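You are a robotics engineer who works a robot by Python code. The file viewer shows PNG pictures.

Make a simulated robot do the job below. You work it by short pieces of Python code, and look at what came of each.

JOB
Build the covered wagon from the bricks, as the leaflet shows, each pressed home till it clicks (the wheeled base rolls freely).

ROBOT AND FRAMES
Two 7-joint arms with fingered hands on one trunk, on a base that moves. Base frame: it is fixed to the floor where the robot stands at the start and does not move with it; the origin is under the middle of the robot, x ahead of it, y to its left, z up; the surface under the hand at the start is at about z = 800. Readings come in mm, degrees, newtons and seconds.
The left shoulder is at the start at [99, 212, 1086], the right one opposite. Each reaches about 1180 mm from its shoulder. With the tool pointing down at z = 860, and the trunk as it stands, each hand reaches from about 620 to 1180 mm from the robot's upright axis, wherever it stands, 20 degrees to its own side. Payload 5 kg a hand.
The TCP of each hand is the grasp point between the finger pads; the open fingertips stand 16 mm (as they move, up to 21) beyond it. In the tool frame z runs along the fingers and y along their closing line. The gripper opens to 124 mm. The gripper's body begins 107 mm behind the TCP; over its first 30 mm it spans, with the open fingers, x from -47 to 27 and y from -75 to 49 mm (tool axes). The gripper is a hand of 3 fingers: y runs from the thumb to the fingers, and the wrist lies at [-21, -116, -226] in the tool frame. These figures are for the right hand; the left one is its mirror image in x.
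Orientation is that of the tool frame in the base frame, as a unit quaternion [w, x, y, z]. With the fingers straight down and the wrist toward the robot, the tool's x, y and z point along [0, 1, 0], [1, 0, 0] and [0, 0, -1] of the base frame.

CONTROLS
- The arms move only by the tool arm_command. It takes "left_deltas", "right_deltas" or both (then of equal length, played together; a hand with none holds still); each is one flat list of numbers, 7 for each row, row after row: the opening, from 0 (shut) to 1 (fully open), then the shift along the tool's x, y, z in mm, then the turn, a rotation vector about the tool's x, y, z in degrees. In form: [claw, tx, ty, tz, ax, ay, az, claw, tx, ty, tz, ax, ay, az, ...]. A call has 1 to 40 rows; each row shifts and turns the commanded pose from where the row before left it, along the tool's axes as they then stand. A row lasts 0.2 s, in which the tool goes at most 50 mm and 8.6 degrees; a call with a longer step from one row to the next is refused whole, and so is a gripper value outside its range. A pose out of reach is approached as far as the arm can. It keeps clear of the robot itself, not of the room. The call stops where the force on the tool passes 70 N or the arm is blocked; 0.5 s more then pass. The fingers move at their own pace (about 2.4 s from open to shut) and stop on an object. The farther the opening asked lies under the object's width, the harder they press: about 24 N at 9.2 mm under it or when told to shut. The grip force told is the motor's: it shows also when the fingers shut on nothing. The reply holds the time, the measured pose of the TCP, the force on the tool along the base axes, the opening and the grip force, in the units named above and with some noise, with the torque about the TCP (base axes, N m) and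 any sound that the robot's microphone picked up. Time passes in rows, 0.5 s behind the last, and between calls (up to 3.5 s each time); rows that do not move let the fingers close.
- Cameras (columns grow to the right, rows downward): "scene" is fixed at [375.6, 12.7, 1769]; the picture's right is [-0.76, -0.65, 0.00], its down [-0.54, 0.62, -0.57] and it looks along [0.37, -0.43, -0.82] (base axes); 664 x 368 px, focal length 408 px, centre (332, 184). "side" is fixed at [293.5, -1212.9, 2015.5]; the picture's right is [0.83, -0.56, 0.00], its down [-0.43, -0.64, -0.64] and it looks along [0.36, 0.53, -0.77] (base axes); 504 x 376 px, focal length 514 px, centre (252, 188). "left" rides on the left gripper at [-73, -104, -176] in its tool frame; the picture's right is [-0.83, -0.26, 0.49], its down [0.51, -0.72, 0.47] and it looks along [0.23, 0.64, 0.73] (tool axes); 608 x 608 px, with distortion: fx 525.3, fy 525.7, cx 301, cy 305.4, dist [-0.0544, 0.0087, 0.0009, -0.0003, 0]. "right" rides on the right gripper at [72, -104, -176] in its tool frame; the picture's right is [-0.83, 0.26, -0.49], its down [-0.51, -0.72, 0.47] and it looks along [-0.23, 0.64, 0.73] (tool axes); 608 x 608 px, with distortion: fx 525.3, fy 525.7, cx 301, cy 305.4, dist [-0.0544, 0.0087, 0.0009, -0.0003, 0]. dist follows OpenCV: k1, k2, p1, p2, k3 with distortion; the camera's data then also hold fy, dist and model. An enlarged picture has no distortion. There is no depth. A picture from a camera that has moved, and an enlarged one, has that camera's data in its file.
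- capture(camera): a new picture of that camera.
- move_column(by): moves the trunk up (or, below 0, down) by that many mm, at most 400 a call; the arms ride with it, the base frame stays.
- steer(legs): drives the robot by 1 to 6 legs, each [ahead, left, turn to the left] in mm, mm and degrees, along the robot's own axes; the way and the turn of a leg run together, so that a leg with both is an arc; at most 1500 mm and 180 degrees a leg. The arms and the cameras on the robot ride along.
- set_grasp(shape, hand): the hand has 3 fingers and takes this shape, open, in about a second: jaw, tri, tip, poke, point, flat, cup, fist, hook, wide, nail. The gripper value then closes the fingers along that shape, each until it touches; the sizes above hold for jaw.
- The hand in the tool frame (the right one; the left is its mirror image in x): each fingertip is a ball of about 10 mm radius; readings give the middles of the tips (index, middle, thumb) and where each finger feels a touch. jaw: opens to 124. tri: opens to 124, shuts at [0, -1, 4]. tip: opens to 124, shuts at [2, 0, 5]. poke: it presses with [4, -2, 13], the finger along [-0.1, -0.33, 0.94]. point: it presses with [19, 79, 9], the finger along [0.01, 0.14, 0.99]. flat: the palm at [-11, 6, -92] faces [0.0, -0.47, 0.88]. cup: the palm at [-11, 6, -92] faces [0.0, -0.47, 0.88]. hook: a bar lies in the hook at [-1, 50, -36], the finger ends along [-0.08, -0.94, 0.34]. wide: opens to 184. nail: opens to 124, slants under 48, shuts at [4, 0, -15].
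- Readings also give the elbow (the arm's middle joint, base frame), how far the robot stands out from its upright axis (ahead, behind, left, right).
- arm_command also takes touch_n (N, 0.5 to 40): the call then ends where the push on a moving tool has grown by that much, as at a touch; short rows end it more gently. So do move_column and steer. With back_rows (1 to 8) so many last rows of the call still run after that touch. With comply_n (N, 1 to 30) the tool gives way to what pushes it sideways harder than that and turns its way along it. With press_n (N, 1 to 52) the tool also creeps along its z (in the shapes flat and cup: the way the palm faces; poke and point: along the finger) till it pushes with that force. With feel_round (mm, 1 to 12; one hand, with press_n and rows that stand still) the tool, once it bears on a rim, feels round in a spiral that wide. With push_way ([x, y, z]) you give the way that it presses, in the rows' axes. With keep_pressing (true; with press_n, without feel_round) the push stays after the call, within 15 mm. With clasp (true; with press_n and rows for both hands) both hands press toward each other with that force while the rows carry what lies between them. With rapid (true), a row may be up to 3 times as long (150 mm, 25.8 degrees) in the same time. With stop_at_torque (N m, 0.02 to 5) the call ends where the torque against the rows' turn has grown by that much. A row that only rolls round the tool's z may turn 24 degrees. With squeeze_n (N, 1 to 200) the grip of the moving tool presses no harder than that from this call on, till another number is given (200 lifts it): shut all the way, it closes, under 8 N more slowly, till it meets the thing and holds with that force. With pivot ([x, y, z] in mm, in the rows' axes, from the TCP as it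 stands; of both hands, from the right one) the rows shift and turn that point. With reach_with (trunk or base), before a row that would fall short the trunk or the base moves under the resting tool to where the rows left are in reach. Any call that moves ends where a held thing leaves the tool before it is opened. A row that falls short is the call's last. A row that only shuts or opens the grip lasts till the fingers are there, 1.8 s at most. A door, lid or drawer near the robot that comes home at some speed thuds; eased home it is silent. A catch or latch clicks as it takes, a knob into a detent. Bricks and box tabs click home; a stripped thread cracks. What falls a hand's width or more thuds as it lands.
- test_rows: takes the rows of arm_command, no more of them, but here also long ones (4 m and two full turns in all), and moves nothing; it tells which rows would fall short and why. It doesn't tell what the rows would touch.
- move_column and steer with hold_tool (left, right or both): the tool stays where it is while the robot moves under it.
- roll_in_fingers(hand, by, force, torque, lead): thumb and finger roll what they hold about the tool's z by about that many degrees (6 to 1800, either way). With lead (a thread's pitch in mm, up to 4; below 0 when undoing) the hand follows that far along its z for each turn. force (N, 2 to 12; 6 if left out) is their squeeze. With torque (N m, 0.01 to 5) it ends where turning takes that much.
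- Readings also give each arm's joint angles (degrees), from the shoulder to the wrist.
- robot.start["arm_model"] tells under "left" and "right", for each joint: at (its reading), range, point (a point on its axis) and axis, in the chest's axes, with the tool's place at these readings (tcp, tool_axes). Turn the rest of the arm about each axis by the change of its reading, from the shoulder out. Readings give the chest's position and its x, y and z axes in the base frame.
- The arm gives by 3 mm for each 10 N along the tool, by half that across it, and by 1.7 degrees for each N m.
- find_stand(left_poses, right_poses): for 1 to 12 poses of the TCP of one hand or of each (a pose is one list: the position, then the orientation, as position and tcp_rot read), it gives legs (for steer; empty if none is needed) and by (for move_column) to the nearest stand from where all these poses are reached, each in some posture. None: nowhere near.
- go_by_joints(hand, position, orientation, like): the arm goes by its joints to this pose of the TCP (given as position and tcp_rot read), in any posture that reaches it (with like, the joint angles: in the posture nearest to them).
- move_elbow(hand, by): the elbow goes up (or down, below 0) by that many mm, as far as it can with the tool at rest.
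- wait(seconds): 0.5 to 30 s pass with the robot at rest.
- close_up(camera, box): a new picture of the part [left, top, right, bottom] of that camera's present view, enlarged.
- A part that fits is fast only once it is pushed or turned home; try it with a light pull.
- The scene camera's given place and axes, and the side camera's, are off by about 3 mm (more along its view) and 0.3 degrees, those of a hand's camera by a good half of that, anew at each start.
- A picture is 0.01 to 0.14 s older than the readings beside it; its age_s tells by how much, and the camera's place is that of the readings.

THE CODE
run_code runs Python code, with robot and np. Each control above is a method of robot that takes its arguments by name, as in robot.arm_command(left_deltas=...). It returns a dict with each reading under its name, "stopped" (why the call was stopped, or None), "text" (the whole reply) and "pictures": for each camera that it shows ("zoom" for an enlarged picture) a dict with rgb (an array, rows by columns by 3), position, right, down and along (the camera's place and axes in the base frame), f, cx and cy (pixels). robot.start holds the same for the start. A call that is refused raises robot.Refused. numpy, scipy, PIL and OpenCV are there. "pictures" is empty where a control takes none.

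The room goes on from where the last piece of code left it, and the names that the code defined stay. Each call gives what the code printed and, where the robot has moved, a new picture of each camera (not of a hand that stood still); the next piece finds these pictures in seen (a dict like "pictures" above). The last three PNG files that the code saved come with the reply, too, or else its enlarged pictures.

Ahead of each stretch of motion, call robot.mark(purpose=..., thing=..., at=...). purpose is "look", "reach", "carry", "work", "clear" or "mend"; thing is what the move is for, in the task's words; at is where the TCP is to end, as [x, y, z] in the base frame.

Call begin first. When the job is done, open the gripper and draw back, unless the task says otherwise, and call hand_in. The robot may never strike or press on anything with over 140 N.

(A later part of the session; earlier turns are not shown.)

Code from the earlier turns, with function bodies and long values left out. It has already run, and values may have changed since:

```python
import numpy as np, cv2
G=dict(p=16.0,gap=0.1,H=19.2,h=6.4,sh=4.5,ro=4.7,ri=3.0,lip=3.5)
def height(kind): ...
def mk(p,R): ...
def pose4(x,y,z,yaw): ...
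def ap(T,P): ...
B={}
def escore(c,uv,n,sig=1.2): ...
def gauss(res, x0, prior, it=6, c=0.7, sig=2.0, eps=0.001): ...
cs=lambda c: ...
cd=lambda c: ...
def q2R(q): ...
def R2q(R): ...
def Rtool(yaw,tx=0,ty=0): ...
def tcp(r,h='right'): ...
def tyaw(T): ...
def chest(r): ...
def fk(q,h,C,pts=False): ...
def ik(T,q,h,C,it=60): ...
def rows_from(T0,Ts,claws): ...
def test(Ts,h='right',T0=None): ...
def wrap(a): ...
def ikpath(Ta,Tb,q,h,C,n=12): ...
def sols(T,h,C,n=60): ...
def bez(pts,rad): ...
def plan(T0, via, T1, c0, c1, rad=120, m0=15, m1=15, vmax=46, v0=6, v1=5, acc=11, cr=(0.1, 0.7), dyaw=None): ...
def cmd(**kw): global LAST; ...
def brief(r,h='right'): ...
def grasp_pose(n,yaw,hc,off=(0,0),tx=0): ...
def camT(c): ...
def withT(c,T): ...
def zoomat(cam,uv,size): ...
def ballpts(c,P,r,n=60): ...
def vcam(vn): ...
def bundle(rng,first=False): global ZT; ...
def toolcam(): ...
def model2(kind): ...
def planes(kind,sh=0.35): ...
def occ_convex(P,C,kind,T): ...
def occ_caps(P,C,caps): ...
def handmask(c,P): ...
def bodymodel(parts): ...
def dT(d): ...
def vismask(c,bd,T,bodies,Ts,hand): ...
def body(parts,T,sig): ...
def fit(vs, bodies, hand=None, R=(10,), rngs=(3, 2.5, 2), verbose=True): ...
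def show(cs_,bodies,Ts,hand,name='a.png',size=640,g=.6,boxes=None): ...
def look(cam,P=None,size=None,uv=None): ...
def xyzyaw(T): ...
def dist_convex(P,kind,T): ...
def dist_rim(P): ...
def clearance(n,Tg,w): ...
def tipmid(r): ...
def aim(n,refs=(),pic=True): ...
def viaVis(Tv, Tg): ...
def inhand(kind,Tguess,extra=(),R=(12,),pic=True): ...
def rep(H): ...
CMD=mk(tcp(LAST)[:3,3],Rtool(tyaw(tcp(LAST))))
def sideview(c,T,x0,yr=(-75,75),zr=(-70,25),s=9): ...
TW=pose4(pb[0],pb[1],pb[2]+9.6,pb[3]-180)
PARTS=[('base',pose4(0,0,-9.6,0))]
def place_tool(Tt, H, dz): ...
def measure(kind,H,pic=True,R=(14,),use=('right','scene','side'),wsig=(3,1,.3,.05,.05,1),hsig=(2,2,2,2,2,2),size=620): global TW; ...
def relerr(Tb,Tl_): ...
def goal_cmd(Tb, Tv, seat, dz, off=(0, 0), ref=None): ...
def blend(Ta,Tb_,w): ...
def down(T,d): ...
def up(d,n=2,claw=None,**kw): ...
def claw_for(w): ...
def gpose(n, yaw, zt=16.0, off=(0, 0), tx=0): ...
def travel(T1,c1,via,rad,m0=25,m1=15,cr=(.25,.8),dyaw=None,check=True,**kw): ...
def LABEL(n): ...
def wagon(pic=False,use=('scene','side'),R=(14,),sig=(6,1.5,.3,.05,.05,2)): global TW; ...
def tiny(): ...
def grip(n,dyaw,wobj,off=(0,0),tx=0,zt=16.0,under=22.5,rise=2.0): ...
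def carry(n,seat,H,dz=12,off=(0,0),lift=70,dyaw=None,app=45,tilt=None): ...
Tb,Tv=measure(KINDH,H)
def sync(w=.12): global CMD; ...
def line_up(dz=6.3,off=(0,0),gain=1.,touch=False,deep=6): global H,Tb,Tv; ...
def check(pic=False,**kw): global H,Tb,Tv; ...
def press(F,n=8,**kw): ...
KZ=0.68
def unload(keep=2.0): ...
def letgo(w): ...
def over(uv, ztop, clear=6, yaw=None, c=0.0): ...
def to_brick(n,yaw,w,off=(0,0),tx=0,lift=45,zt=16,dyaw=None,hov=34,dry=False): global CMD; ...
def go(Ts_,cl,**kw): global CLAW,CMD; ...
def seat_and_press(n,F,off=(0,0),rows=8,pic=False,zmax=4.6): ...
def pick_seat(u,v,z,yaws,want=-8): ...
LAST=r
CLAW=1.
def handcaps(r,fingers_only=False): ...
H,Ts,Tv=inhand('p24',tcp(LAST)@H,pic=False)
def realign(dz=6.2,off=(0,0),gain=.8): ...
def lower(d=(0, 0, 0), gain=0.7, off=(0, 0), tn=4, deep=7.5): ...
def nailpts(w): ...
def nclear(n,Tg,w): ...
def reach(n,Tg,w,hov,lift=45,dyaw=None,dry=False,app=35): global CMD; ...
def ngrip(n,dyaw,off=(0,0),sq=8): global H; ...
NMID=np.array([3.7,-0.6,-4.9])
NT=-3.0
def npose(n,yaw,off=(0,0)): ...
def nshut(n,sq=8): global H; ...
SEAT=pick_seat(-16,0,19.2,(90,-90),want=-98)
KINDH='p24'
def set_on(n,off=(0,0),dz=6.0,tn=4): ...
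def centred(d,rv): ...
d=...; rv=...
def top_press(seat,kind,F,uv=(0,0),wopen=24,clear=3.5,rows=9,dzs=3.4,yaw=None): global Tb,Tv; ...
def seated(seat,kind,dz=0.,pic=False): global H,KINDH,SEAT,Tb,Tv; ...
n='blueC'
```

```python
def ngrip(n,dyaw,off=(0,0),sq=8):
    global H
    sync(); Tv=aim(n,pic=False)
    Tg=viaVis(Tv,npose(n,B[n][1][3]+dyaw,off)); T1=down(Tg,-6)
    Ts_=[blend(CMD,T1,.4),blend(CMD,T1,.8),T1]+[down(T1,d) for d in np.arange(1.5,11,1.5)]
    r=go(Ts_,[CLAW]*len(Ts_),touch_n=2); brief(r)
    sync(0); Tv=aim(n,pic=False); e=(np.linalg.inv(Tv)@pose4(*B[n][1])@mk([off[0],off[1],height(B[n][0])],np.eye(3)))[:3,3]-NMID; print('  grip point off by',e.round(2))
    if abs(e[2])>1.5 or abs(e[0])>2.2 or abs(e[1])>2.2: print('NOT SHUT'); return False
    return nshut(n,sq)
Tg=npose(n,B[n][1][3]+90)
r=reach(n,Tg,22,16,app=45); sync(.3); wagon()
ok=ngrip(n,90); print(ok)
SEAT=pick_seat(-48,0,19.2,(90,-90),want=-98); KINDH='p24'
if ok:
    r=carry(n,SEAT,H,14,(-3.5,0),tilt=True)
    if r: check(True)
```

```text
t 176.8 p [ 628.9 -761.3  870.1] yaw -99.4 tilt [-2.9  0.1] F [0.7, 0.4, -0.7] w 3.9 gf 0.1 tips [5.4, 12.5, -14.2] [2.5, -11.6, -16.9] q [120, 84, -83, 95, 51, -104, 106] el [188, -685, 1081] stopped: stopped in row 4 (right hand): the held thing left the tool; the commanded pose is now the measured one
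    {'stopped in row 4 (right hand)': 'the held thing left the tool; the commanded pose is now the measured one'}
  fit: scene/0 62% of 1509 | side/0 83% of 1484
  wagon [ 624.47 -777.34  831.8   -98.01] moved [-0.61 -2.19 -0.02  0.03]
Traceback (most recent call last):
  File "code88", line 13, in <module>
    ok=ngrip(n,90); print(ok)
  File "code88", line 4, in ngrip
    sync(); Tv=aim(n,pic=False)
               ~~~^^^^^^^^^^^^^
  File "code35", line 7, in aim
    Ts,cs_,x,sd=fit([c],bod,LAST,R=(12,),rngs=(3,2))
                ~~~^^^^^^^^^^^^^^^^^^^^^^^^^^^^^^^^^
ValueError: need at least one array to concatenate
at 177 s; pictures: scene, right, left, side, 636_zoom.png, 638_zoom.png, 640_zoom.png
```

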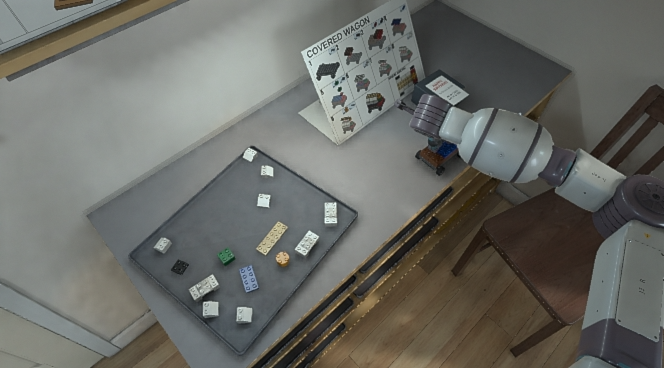

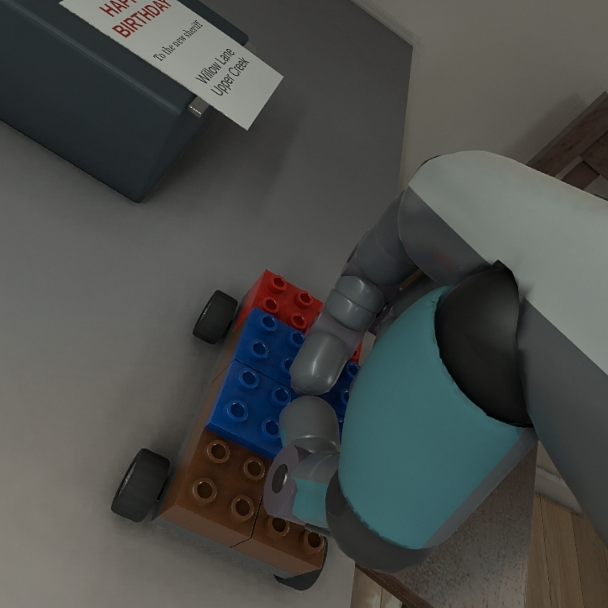

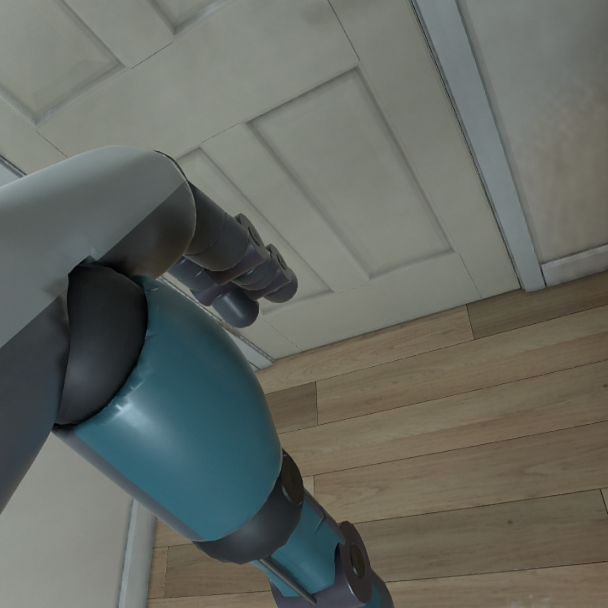

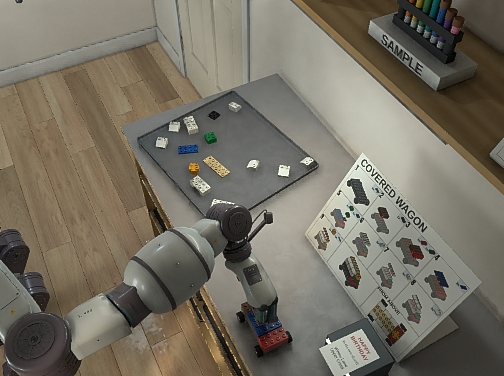

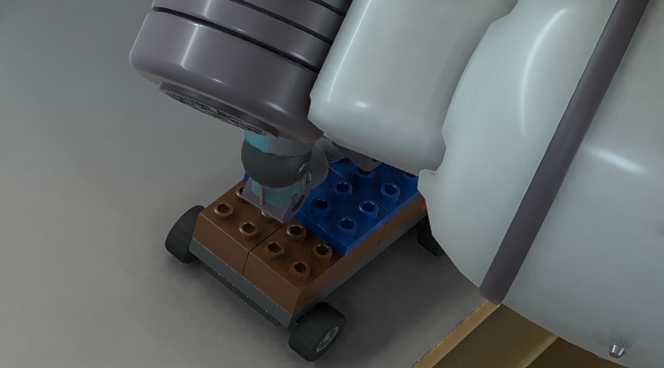

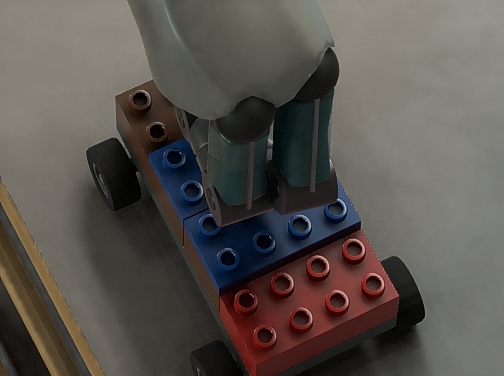

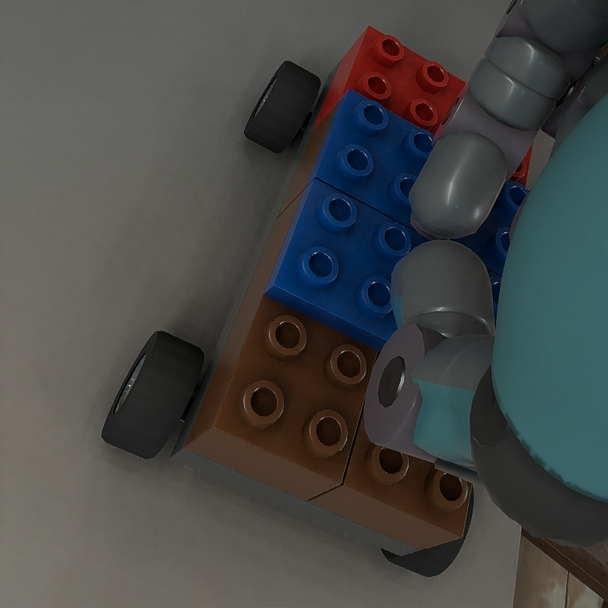

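```python
sync(1.0); CLAW=claw_for(22)
def reach(n,Tg,w,hov,lift=45,dyaw=None,dry=False,app=35,c0=None):
    global CMD
    sync(0); dp=max(0,LAST['right_contact_force'][2]-1)*KZ; CMD=down(CMD,dp)
    Th=down(Tg,-hov); p=CMD[:3,3]; zc=p[2]+lift+dp
    via=[p+[0,0,lift+dp]]
    if p[1]<-600: via+=[[min(740,max(p[0],Th[0,3])),-540,max(zc-10,895)]]
    via+=[Th[:3,3]+[0,0,app]]
    Ts_,cl=plan(CMD,via,Th,CLAW if c0 is None else c0,claw_for(w),rad=[lift-17,200,app-8] if len(via)==3 else [lift-17,app-8],m0=25+dp,m1=15,cr=(.22,.35),dyaw=dyaw,v1=4)
    t=robot.test_rows(right_deltas=rows_from(CMD,Ts_+[Tg],cl+[cl[-1]]))
    if 'every row is in reach' not in t or dry: print('NOT MOVED',t['text']); CMD=down(CMD,-dp); return None
    robot.mark(purpose='reach',thing=LABEL(n),at=[float(v) for v in Tg[:3,3].round()])
    r=go(Ts_+[Ts_[-1]],cl+[cl[-1]]); brief(r)
    if r['stopped']: sync(1.0); raise RuntimeError('stopped on the way')
    return r
r=reach(n,Tg,22,16,lift=32,app=45); sync(.3); wagon()
ok=ngrip(n,90); print(ok)
SEAT=pick_seat(-48,0,19.2,(90,-90),want=-98); KINDH='p24'
if ok:
    r=carry(n,SEAT,H,14,(-3.5,0),tilt=True)
    if r: check(True)
```

```text
way error [-1.9  0.7 -2.5]
t 181.6 p [ 767.9 -136.2  820. ] yaw -116.7 tilt [-3.1  0.4] F [0.0, -0.1, -0.4] w 20.2 gf 0.0 tips [5.3, 21.5, -14.6] [1.7, -22.1, -17.0] q [145, 17, -126, 83, 108, -104, 172] el [546, -324, 1217] stopped: None
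  fit: scene/0 90% of 2209 | side/0 89% of 2249
  wagon [ 624.46 -777.34  831.79  -98.  ] moved [-0.01 -0.01 -0.02  0.01]
  fit: right/0 94% of 351 | right/1 87% of 168 | right/2 94% of 99 | right/3 79% of 29 | right/4 95% of 71
  brick moved [-0.02  0.03  0.   -0.12] tool vis-cmd [-0.11  1.31  0.24] 0.08
t 183.9 p [ 770.3 -137.7  807.2] yaw -117.2 tilt [-3.1  0.3] F [-0.3, -0.5, 2.6] w 21.8 gf 0.1 tips [5.3, 21.5, -14.6] [3.5, -22.1, -16.7] q [145, 17, -127, 83, 108, -103, 172] el [551, -322, 1211] stopped: stopped in row 9 (right hand): the force on the tool changed by as much as was asked; the commanded pose now lies on the row's line, as far along as the tool got
    {'right_touch': [None, None, [-1.9, -14.8, -5.7]], 'stopped in row 9 (right hand)': "the force on the tool changed by as much as was asked; the commanded pose now lies on the row's line, as far along as the tool got"}
  fit: right/0 94% of 296 | right/1 87% of 206 | right/2 91% of 85 | right/4 97% of 40
  brick moved [-0.02 -0.03  0.    0.1 ] tool vis-cmd [-0.8   0.35 -0.85] -0.07
  grip point off by [ 0.02 -0.47 -0.14]
t 185.2 p [ 770.4 -137.8  806.7] yaw -117.2 tilt [-3.1  0.3] F [-0.3, -0.5, 1.7] w 17.0 gf 3.4 tips [5.3, 17.8, -15.4] [2.8, -20.7, -16.8] q [145, 17, -127, 83, 108, -103, 173] el [551, -322, 1211] stopped: None
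    {'right_mean force': [0.0, -0.05, 1.34], 'right_touch': [[7.1, 11.8, -5.5], None, [4.3, -13.2, -7.4]]}
t 186.1 p [ 769.  -137.5  815.6] yaw -117.2 tilt [-3.   0.3] F [0.6, 0.2, 0.2] w 16.9 gf 3.4 tips [5.3, 17.8, -15.4] [2.8, -20.7, -16.8] q [145, 17, -126, 83, 109, -104, 172] el [545, -323, 1216] stopped: None
    {'right_touch': [[6.2, 11.0, -6.0], None, [4.6, -12.7, -6.7]]}
  fit: right/0 91% of 292
  in hand: bottom centre [ 3.6  -1.84  0.31] up [0.33 4.02] x-axis heading 178.73
True
  way error [-1.6 -0.7  0.4]
t 190.4 p [ 626.2 -728.2  865.8] yaw -99.6 tilt [-4.   0.2] F [-0.2, 0.3, 0.1] w 15.6 gf 3.7 tips [5.5, 17.7, -14.0] [3.2, -20.2, -16.5] q [148, 83, -114, 99, 55, -104, 112] el [191, -681, 1108] stopped: None
    {'right_touch': [[4.4, 10.6, -5.6], None, [6.4, -12.7, -5.9]]}
  fit: right/0 87% of 273 | right/1 88% of 1043 | scene/0 81% of 230 | scene/1 31% of 846 | side/0 87% of 116 | side/1 83% of 1537
  wagon [ 624.62 -777.42  831.83  -98.02] tool vis-read [-0.74  0.97 -0.05] vis-cmd [-2.33  0.3   0.36]
  brick from its seat (u,v,z) [-2.72 -2.34 13.27] turn about u,v,z [ 0.48 -1.95 -0.41]
  in hand: bottom centre [ 3.82 -1.12  1.4 ] up [-0.43  2.09] x-axis heading 178.8
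at 190 s; pictures: scene, right, side, none.png, a.png
```

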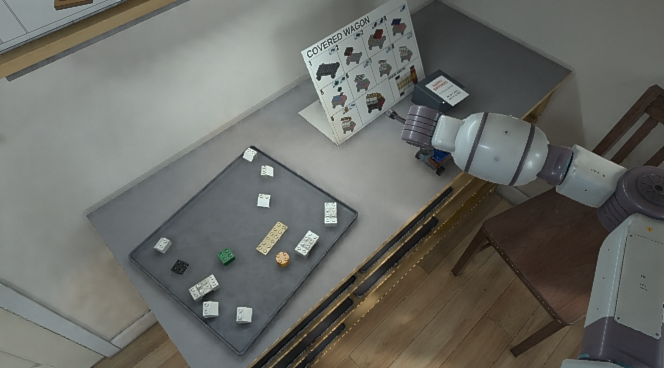

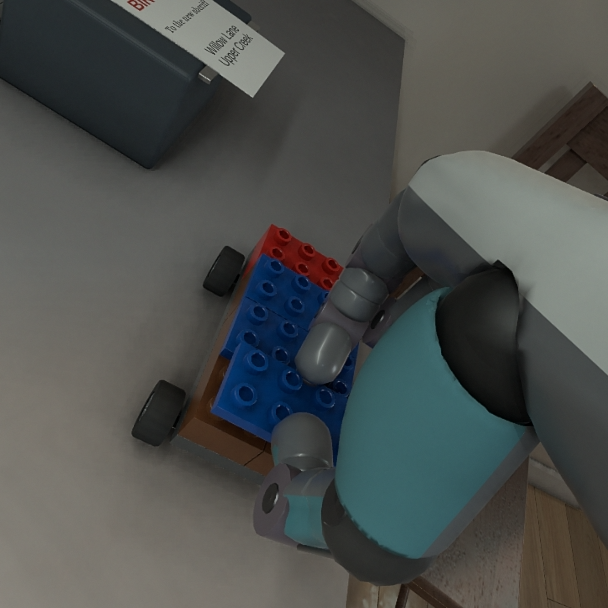

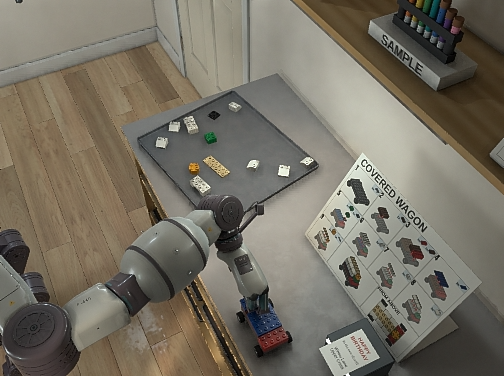

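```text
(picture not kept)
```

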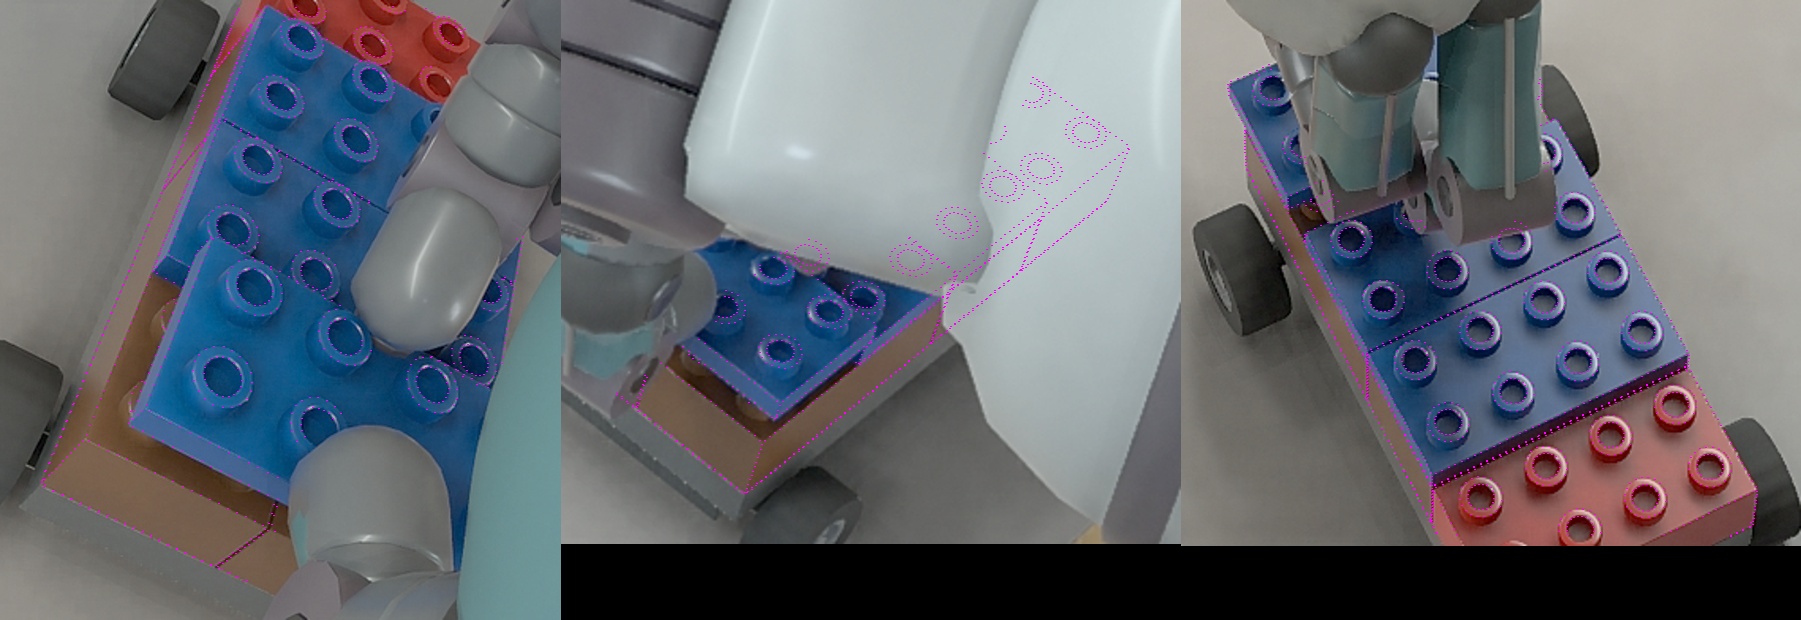

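```python
def top_press(seat,kind,F,uv=(0,0),wopen=24,clear=3.5,rows=9,dzs=3.4,yaw=None):
    unload(1.0); letgo(wopen)
    def tgt():
        P=ap(TW,seat[:3,3]+[uv[0],uv[1],height(kind)+G['sh']+dzs+clear]); R=Rtool(tyaw(CMD) if yaw is None else yaw,NT); return mk(P-R@NMID,R)
    T1=tgt(); dz=T1[2,3]-CMD[2,3]; Tu=down(CMD,-dz)
    r=go([down(CMD,-dz*.6),Tu,blend(Tu,T1,.6),T1,T1],[CLAW,CLAW,.02,.02,.02],squeeze_n=3); brief(r)
    if r['right_grip_width']>6: r=go([CMD],[.02]); brief(r)
    d,rv=seated(seat,kind,dzs)
    if np.abs(d[:2]).max()>.6 or abs(rv[2])>1 or d[2]>4.1: print('NOT PRESSED'); return False
    sync(0); e=tgt()[:3,3]-Tv[:3,3]; e[2]=0; print('  hand off by',e.round(1))
    T1=mk(CMD[:3,3]+e,CMD[:3,:3])
    r=go([T1]*rows,[CLAW]*rows,press_n=F); brief(r); ok='click' in str(r.get('heard')); print('CLICK' if ok else 'no click')
    seated(seat,kind,0,pic=True)
    return ok
d,rv=set_on(n,(-.6,0)); print(centred(d,rv))
if centred(d,rv): ok=top_press(SEAT,'p24',36,(2,0))
```

```text
t 191.8 p [ 629.8 -729.7  859.2] yaw -99.2 tilt [-2.5 -0. ] F [0.2, 0.6, -0.1] w 16.1 gf 3.7 tips [5.5, 17.7, -14.0] [3.2, -20.2, -16.5] q [147, 82, -114, 98, 56, -102, 111] el [192, -681, 1103] stopped: None
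    {'right_touch': [[5.5, 10.7, -4.5], None, [6.1, -13.0, -6.2]]}
  fit: right/0 84% of 272 | right/1 81% of 816 | scene/0 82% of 246 | scene/1 35% of 887 | side/0 82% of 117 | side/1 81% of 1485
  wagon [ 624.59 -777.45  831.9   -97.99] tool vis-read [-0.97  0.42 -0.42] vis-cmd [0.61 1.42 0.25]
  brick from its seat (u,v,z) [-0.86  1.02  5.69] turn about u,v,z [-0.01 -0.65 -0.21]
  in hand: bottom centre [ 3.5  -0.73  1.97] up [0.05 1.87] x-axis heading 179.06
t 193.4 p [ 629.  -729.8  855.7] yaw -99.2 tilt [-2.  -0.1] F [0.7, 0.7, 0.8] w 16.4 gf 5.4 tips [5.5, 17.7, -14.0] [3.3, -19.9, -16.9] q [147, 83, -114, 98, 56, -102, 111] el [192, -682, 1104] stopped: stopped in row 6 (right hand): the force on the tool changed by as much as was asked; the commanded pose now lies on the row's line, as far along as the tool got
    {'right_touch': [[6.0, 13.4, -4.7], None, [7.1, -13.0, -6.7]], 'stopped in row 6 (right hand)': "the force on the tool changed by as much as was asked; the commanded pose now lies on the row's line, as far along as the tool got"}
  fit: right/0 87% of 258 | right/1 85% of 761 | scene/0 80% of 250 | scene/1 36% of 843 | side/0 84% of 118 | side/1 81% of 1486
  wagon [ 624.44 -776.88  831.94  -97.75] tool vis-read [-1.71  0.35  0.69] vis-cmd [-1.57  0.75  6.19]
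  brick from its seat (u,v,z) [-0.09  0.07  3.76] turn about u,v,z [ 0.33  1.14 -0.13]
  in hand: bottom centre [ 3.64 -0.85  1.47] up [-0.3   2.97] x-axis heading 178.84
True
t 194.7 p [ 628.9 -729.8  855.6] yaw -99.2 tilt [-2.  -0.1] F [0.8, 0.4, -0.2] w 24.3 gf 0.0 tips [5.6, 22.4, -14.1] [3.3, -23.4, -17.2] q [147, 83, -114, 98, 56, -102, 111] el [192, -682, 1104] stopped: None
    {'right_mean force': [0.38, 0.07, 0.9], 'right_touch': [[6.9, 16.0, -5.4], None, None]}
t 196.1 p [ 626.7 -732.3  863.4] yaw -98.8 tilt [-3.   0.1] F [-0.6, 0.1, -0.1] w 5.8 gf 3.1 tips [5.2, 11.0, -13.4] [2.5, -14.5, -16.6] q [147, 83, -113, 99, 55, -103, 110] el [189, -685, 1103] stopped: None
  fit: right/0 83% of 255 | right/1 89% of 962 | scene/0 75% of 234 | scene/1 36% of 874 | side/0 76% of 124 | side/1 83% of 1512
  wagon [ 623.98 -780.01  832.01  -97.75] tool vis-read [-1.3   1.1   0.58] vis-cmd [-1.46  0.37  0.35]
  brick from its seat (u,v,z) [-0.15  0.09  3.7 ] turn about u,v,z [ 0.31  0.84 -0.05]
  in hand: bottom centre [ 5.26 -0.18  9.09] up [-0.25  3.9 ] x-axis heading 178.99
  hand off by [ 1.  -3.5  0. ]
t 198.0 p [ 627.  -735.2  852.6] yaw -99.1 tilt [-3.3  1.1] F [-2.1, 0.3, 34.1] w 6.1 gf 2.4 tips [7.4, 9.1, -17.8] [2.8, -10.8, -18.6] q [145, 83, -113, 98, 54, -101, 112] el [190, -685, 1101] stopped: None
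    {'right_mean force': [-0.94, 0.18, 23.81], 'right_touch': [[11.3, 10.5, -8.4], None, [-2.5, -11.2, -10.0]], 'heard': 'click'}
CLICK
  fit: right/0 86% of 208 | right/1 85% of 774 | scene/0 81% of 190 | scene/1 31% of 787 | side/0 87% of 97 | side/1 83% of 1517
  wagon [ 624.   -781.37  831.93  -97.59] tool vis-read [-0.51  0.15  0.21] vis-cmd [ -1.21   0.75 -10.59]
  brick from its seat (u,v,z) [-0.04  0.03 -0.11] turn about u,v,z [-0.15 -0.01 -0.09]
  in hand: bottom centre [ 3.6  -2.    1.76] up [1.13 3.27] x-axis heading 178.64
at 198 s; pictures: scene, right, left, side, none.png, a.png
```

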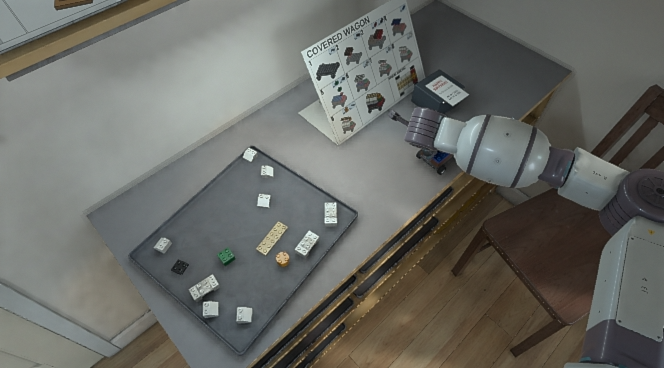

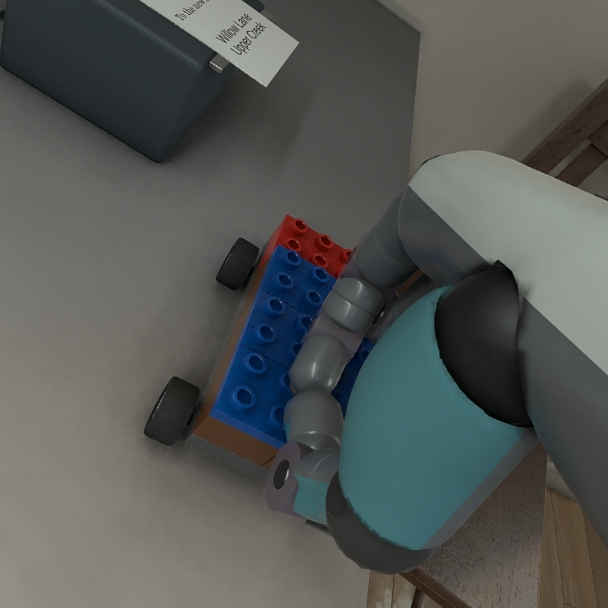

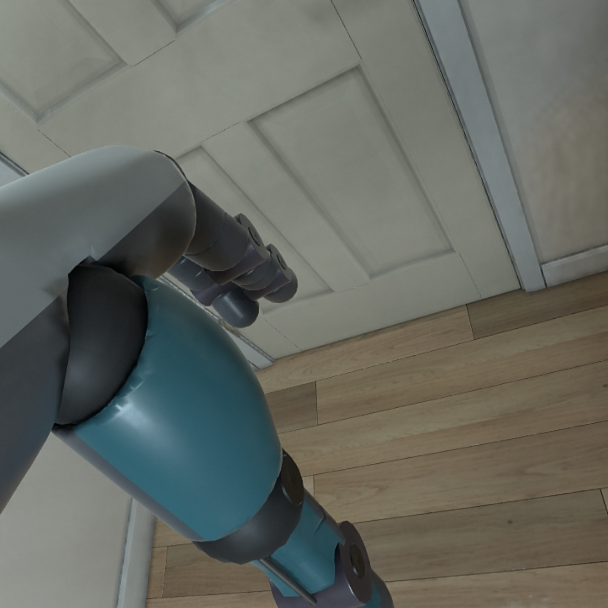

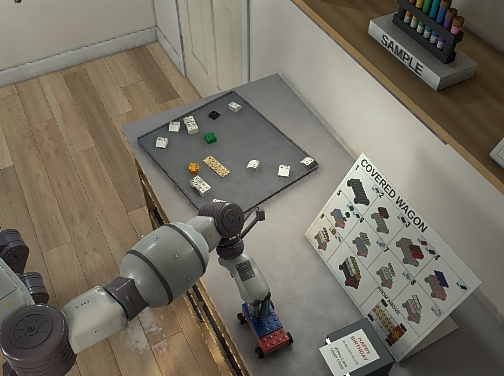

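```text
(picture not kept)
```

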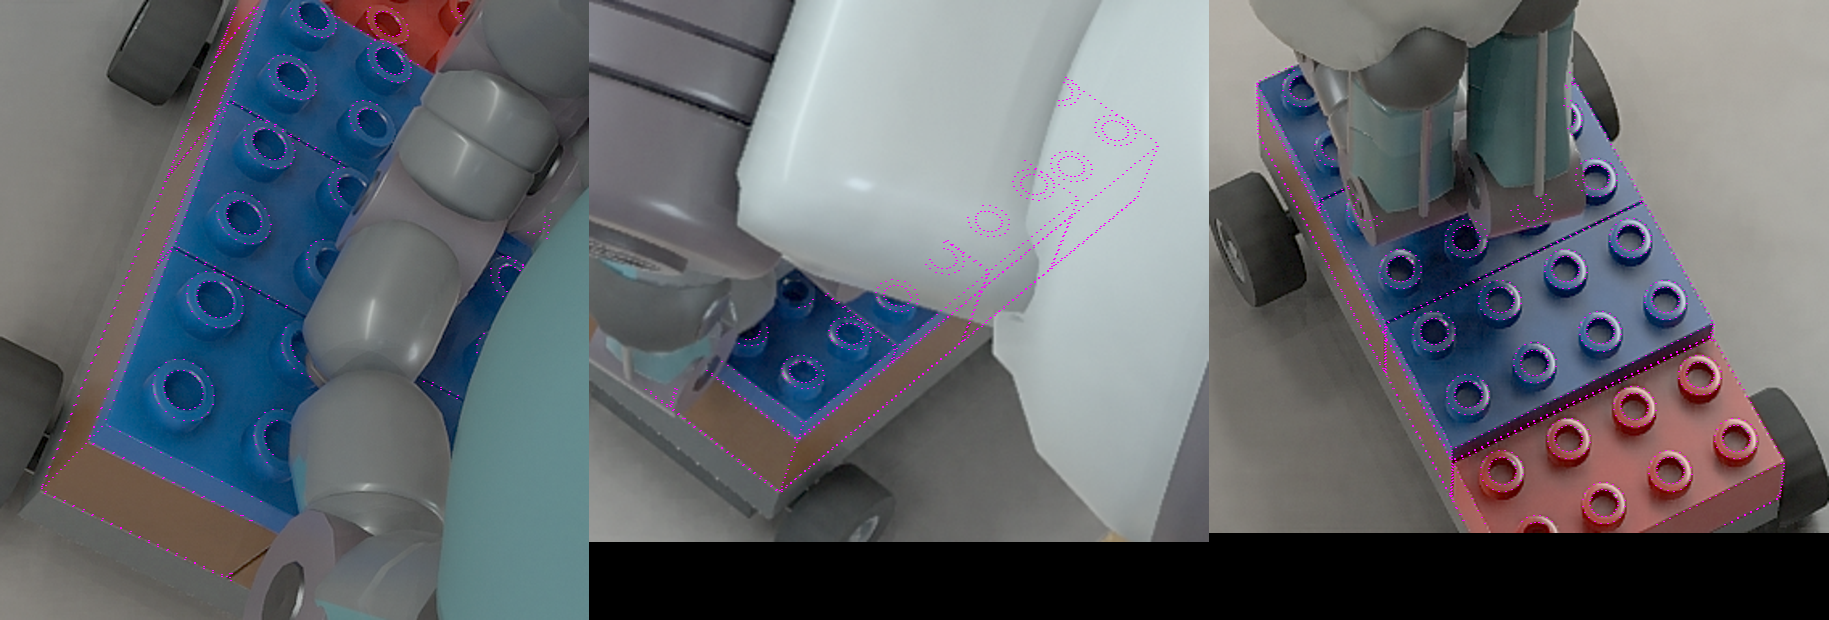

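```python
PARTS.append(('p24',SEAT))
robot.mark(purpose='clear',thing='blue plate',at=[627,-735,895])
unload(1.0)
n='black'; Tg=npose(n,B[n][1][3]+90); print(tyaw(Tg),nclear(n,Tg,23))
r=reach(n,Tg,22,16,app=45,c0=claw_for(14))
if r:
    sync(.3); wagon()
    ok=ngrip(n,90); print(ok)
    SEAT=pick_seat(48,0,19.2,(0,90,180,-90),want=-8); KINDH='p22'
    if ok:
        r=carry(n,SEAT,H,14,(3.5,0),tilt=True)
        if r: check(True)
```

```text
t 199.4 p [ 626.3 -737.2  856.8] yaw -99.1 tilt [-3.   0.1] F [0.9, -0.1, 0.9] w 2.6 gf 0.1 tips [5.7, 11.8, -14.4] [3.9, -11.8, -16.3] q [145, 83, -112, 98, 55, -102, 110] el [187, -682, 1098] stopped: stopped in row 3 (right hand): the held thing left the tool; the commanded pose is now the measured one
    {'right_touch': [[11.0, 6.2, -5.5], None, None], 'stopped in row 3 (right hand)': 'the held thing left the tool; the commanded pose is now the measured one'}
16.927758569870306 [('slF', 12.2), ('archA', 18.2)]
  way error [ 3.1 -1.2  0.5]
t 204.5 p [932.6 -50.8 823. ] yaw 16.8 tilt [-3.2 -0.1] F [-0.5, -0.2, 0.0] w 21.1 gf 0.0 tips [4.9, 20.6, -14.0] [2.0, -22.0, -16.1] q [133, 32, -105, 86, 66, -49, 50] el [524, -431, 1118] stopped: None
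  fit: scene/0 72% of 2298 | side/0 90% of 2275
  wagon [ 623.27 -785.58  831.89  -97.6 ] moved [-0.73 -4.22 -0.03 -0.01]
  fit: right/0 83% of 200 | right/2 93% of 113 | right/3 39% of 23
  brick moved [ 0.03  0.01  0.   -0.1 ] tool vis-cmd [0.51 0.33 0.91] -0.07
t 206.8 p [929.4 -49.7 807.7] yaw 16.8 tilt [-3.2 -0.1] F [0.5, 0.6, 0.2] w 21.7 gf 0.2 tips [4.9, 20.6, -14.0] [2.0, -22.0, -16.1] q [132, 32, -105, 86, 64, -49, 51] el [523, -431, 1110] stopped: stopped in row 9 (right hand): the force on the tool changed by as much as was asked; the commanded pose now lies on the row's line, as far along as the tool got
    {'stopped in row 9 (right hand)': "the force on the tool changed by as much as was asked; the commanded pose now lies on the row's line, as far along as the tool got"}
  fit: right/0 92% of 204 | right/2 87% of 157
  brick moved [-0.1   0.11 -0.    0.07] tool vis-cmd [ 0.67  0.15 -1.44] -0.18
  grip point off by [ 0.25 -0.53 -0.25]
t 209.1 p [928.5 -50.  805.5] yaw 16.7 tilt [-3.2 -0.1] F [0.0, -0.7, 2.6] w 16.2 gf 8.2 tips [5.0, 17.5, -13.4] [2.9, -20.0, -16.5] q [132, 32, -105, 86, 64, -49, 51] el [525, -433, 1111] stopped: None
    {'right_mean force': [0.56, -0.34, 2.44], 'right_touch': [[9.5, 10.9, -4.7], None, [8.5, -12.7, -7.0]]}
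t 210.1 p [929.  -49.5 815.8] yaw 16.7 tilt [-3.1 -0.1] F [-0.1, -0.4, -1.0] w 15.5 gf 3.9 tips [5.0, 17.5, -13.4] [2.9, -20.0, -16.5] q [132, 32, -104, 86, 65, -49, 51] el [523, -432, 1113] stopped: None
    {'right_touch': [[7.0, 10.6, -5.0], None, [7.3, -14.0, -7.3]]}
  fit: right/0 89% of 177
  in hand: bottom centre [ 3.41 -1.84  0.98] up [0.04 4.66] x-axis heading 178.53
True
  way error [ 2.4 -2.1 -1.1]
t 215.5 p [ 620.1 -842.4  865.1] yaw -9.0 tilt [-4.6 -0.3] F [-0.2, 0.1, -0.5] w 14.8 gf 3.4 tips [5.0, 17.5, -13.4] [2.0, -20.3, -15.1] q [143, 99, -103, 83, 92, -52, -8] el [68, -691, 1063] stopped: None
    {'right_touch': [[7.6, 11.3, -5.0], None, [8.5, -13.9, -5.5]]}
  fit: right/0 90% of 180 | right/1 84% of 1482 | scene/0 84% of 184 | scene/1 87% of 2167 | side/0 68% of 74 | side/1 94% of 332
  wagon [ 623.27 -785.67  831.93  -97.6 ] tool vis-read [-1.5   1.37  0.49] vis-cmd [ 0.94 -0.77 -0.64]
  brick from its seat (u,v,z) [ 4.5   1.66 12.45] turn about u,v,z [1.   0.14 0.95]
  in hand: bottom centre [ 2.98 -1.25  1.89] up [-0.43  3.57] x-axis heading 177.75
at 216 s; pictures: scene, right, side, none.png, a.png
```

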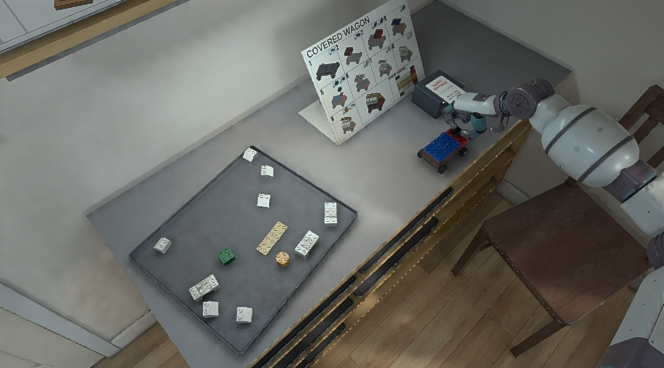

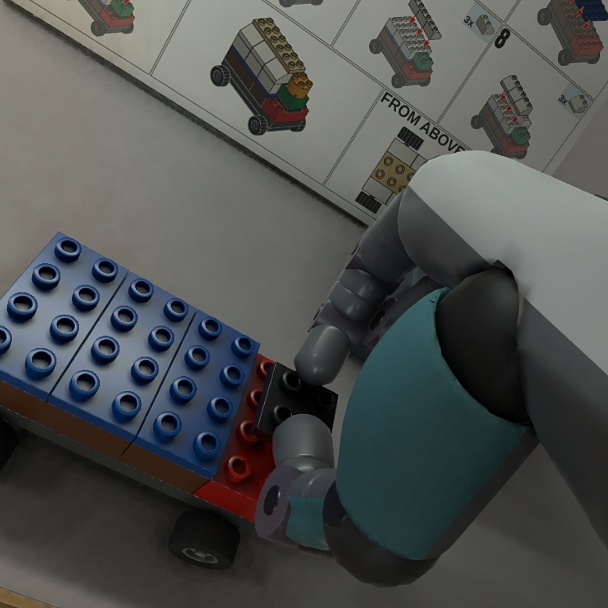

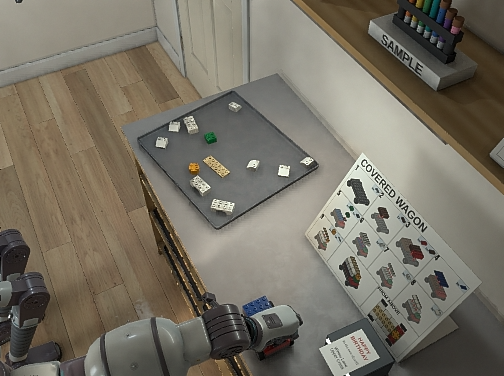

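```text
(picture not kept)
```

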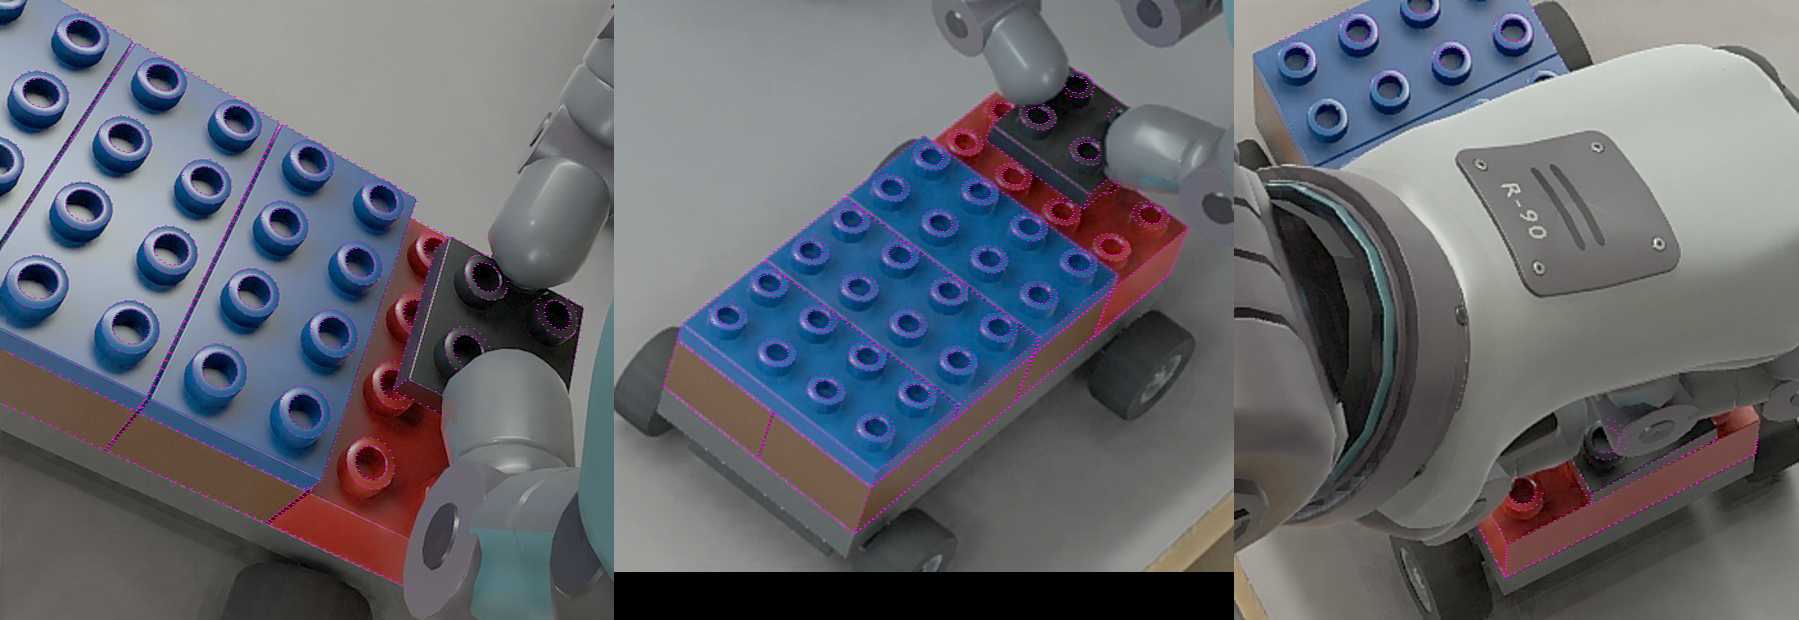

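```python
d,rv=set_on(n,(.6,0)); print(centred(d,rv))
if centred(d,rv):
    r=press(22,8); d,rv=check(True)
```

```text
t 216.4 p [ 616.6 -836.3  860.5] yaw -9.8 tilt [-3.6 -0.2] F [0.9, 0.0, -0.1] w 14.8 gf 3.3 tips [5.0, 17.5, -13.4] [2.0, -20.3, -15.1] q [143, 99, -103, 84, 91, -52, -6] el [66, -690, 1062] stopped: None
    {'right_touch': [[8.1, 10.9, -5.5], None, [8.8, -13.4, -6.1]]}
  fit: right/0 85% of 178 | right/1 83% of 1383 | scene/0 83% of 187 | scene/1 88% of 2006 | side/0 68% of 89 | side/1 90% of 341
  wagon [ 623.27 -785.59  831.9   -97.6 ] tool vis-read [-0.09  0.3  -1.5 ] vis-cmd [-2.45  2.32  0.36]
  brick from its seat (u,v,z) [-0.09 -1.02  5.87] turn about u,v,z [0.37 0.28 0.28]
  in hand: bottom centre [ 2.92 -1.22  1.93] up [-0.48  3.32] x-axis heading 177.56
t 218.2 p [ 617.8 -836.7  856.1] yaw -10.1 tilt [-3.4 -0.3] F [-0.2, 0.4, 0.3] w 14.8 gf 5.2 tips [5.0, 17.5, -13.4] [3.1, -19.5, -15.9] q [142, 98, -103, 84, 90, -52, -5] el [66, -690, 1060] stopped: stopped in row 6 (right hand): the force on the tool changed by as much as was asked; the commanded pose now lies on the row's line, as far along as the tool got
    {'right_touch': [[8.2, 11.7, -5.2], None, [7.9, -12.7, -6.7]], 'stopped in row 6 (right hand)': "the force on the tool changed by as much as was asked; the commanded pose now lies on the row's line, as far along as the tool got"}
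  fit: right/0 80% of 158 | right/1 82% of 1348 | scene/0 85% of 148 | scene/1 88% of 1995 | side/0 75% of 84 | side/1 92% of 339
  wagon [ 623.09 -785.37  831.89  -97.82] tool vis-read [-0.62  0.47 -0.07] vis-cmd [-0.25  0.39  4.53]
  brick from its seat (u,v,z) [0.1  0.09 3.06] turn about u,v,z [ 0.3  -0.83 -0.13]
  in hand: bottom centre [ 3.06 -1.2   1.8 ] up [0.51 3.13] x-axis heading 177.83
True
t 220.1 p [ 617.5 -835.6  851.5] yaw -10.1 tilt [-3.8 -0.2] F [-3.0, -0.1, 21.6] w 18.4 gf 7.8 tips [6.0, 16.8, -15.4] [2.3, -21.2, -18.0] q [141, 98, -103, 84, 91, -50, -6] el [69, -689, 1061] stopped: None
    {'right_mean force': [-1.7, 0.17, 15.28], 'right_touch': [[9.8, 10.7, -5.7], None, [3.9, -14.2, -8.2]], 'heard': 'click'}
  fit: right/0 86% of 147 | right/1 81% of 1332 | scene/0 70% of 157 | scene/1 86% of 1988 | side/0 64% of 87 | side/1 93% of 361
  wagon [ 623.34 -784.15  831.88  -97.78] tool vis-read [ 0.39  0.22 -0.54] vis-cmd [ 0.09  1.32 -5.14]
  brick from its seat (u,v,z) [ 0.11  0.13 -0.22] turn about u,v,z [ 0.08  0.01 -0.05]
  in hand: bottom centre [ 3.32 -1.54 -0.02] up [-0.36  3.77] x-axis heading 177.73
at 220 s; pictures: scene, right, side, none.png, a.png
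```

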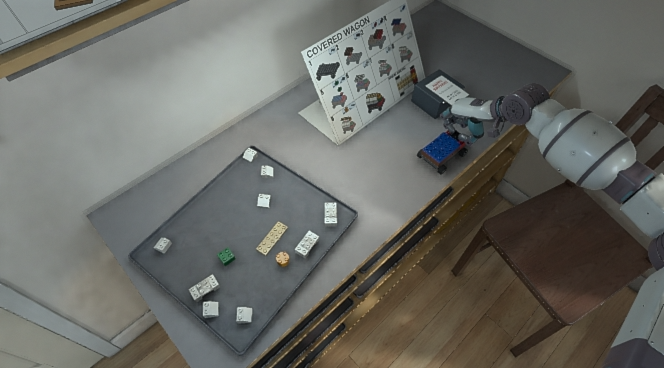

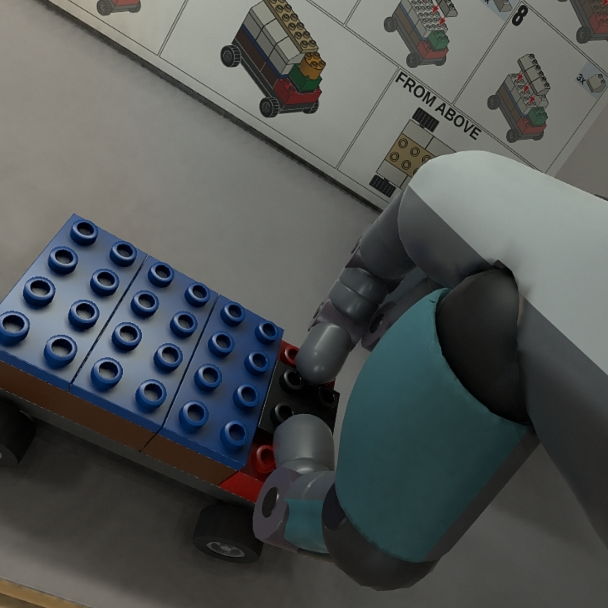

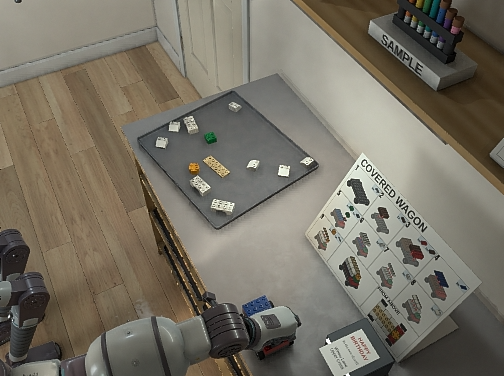

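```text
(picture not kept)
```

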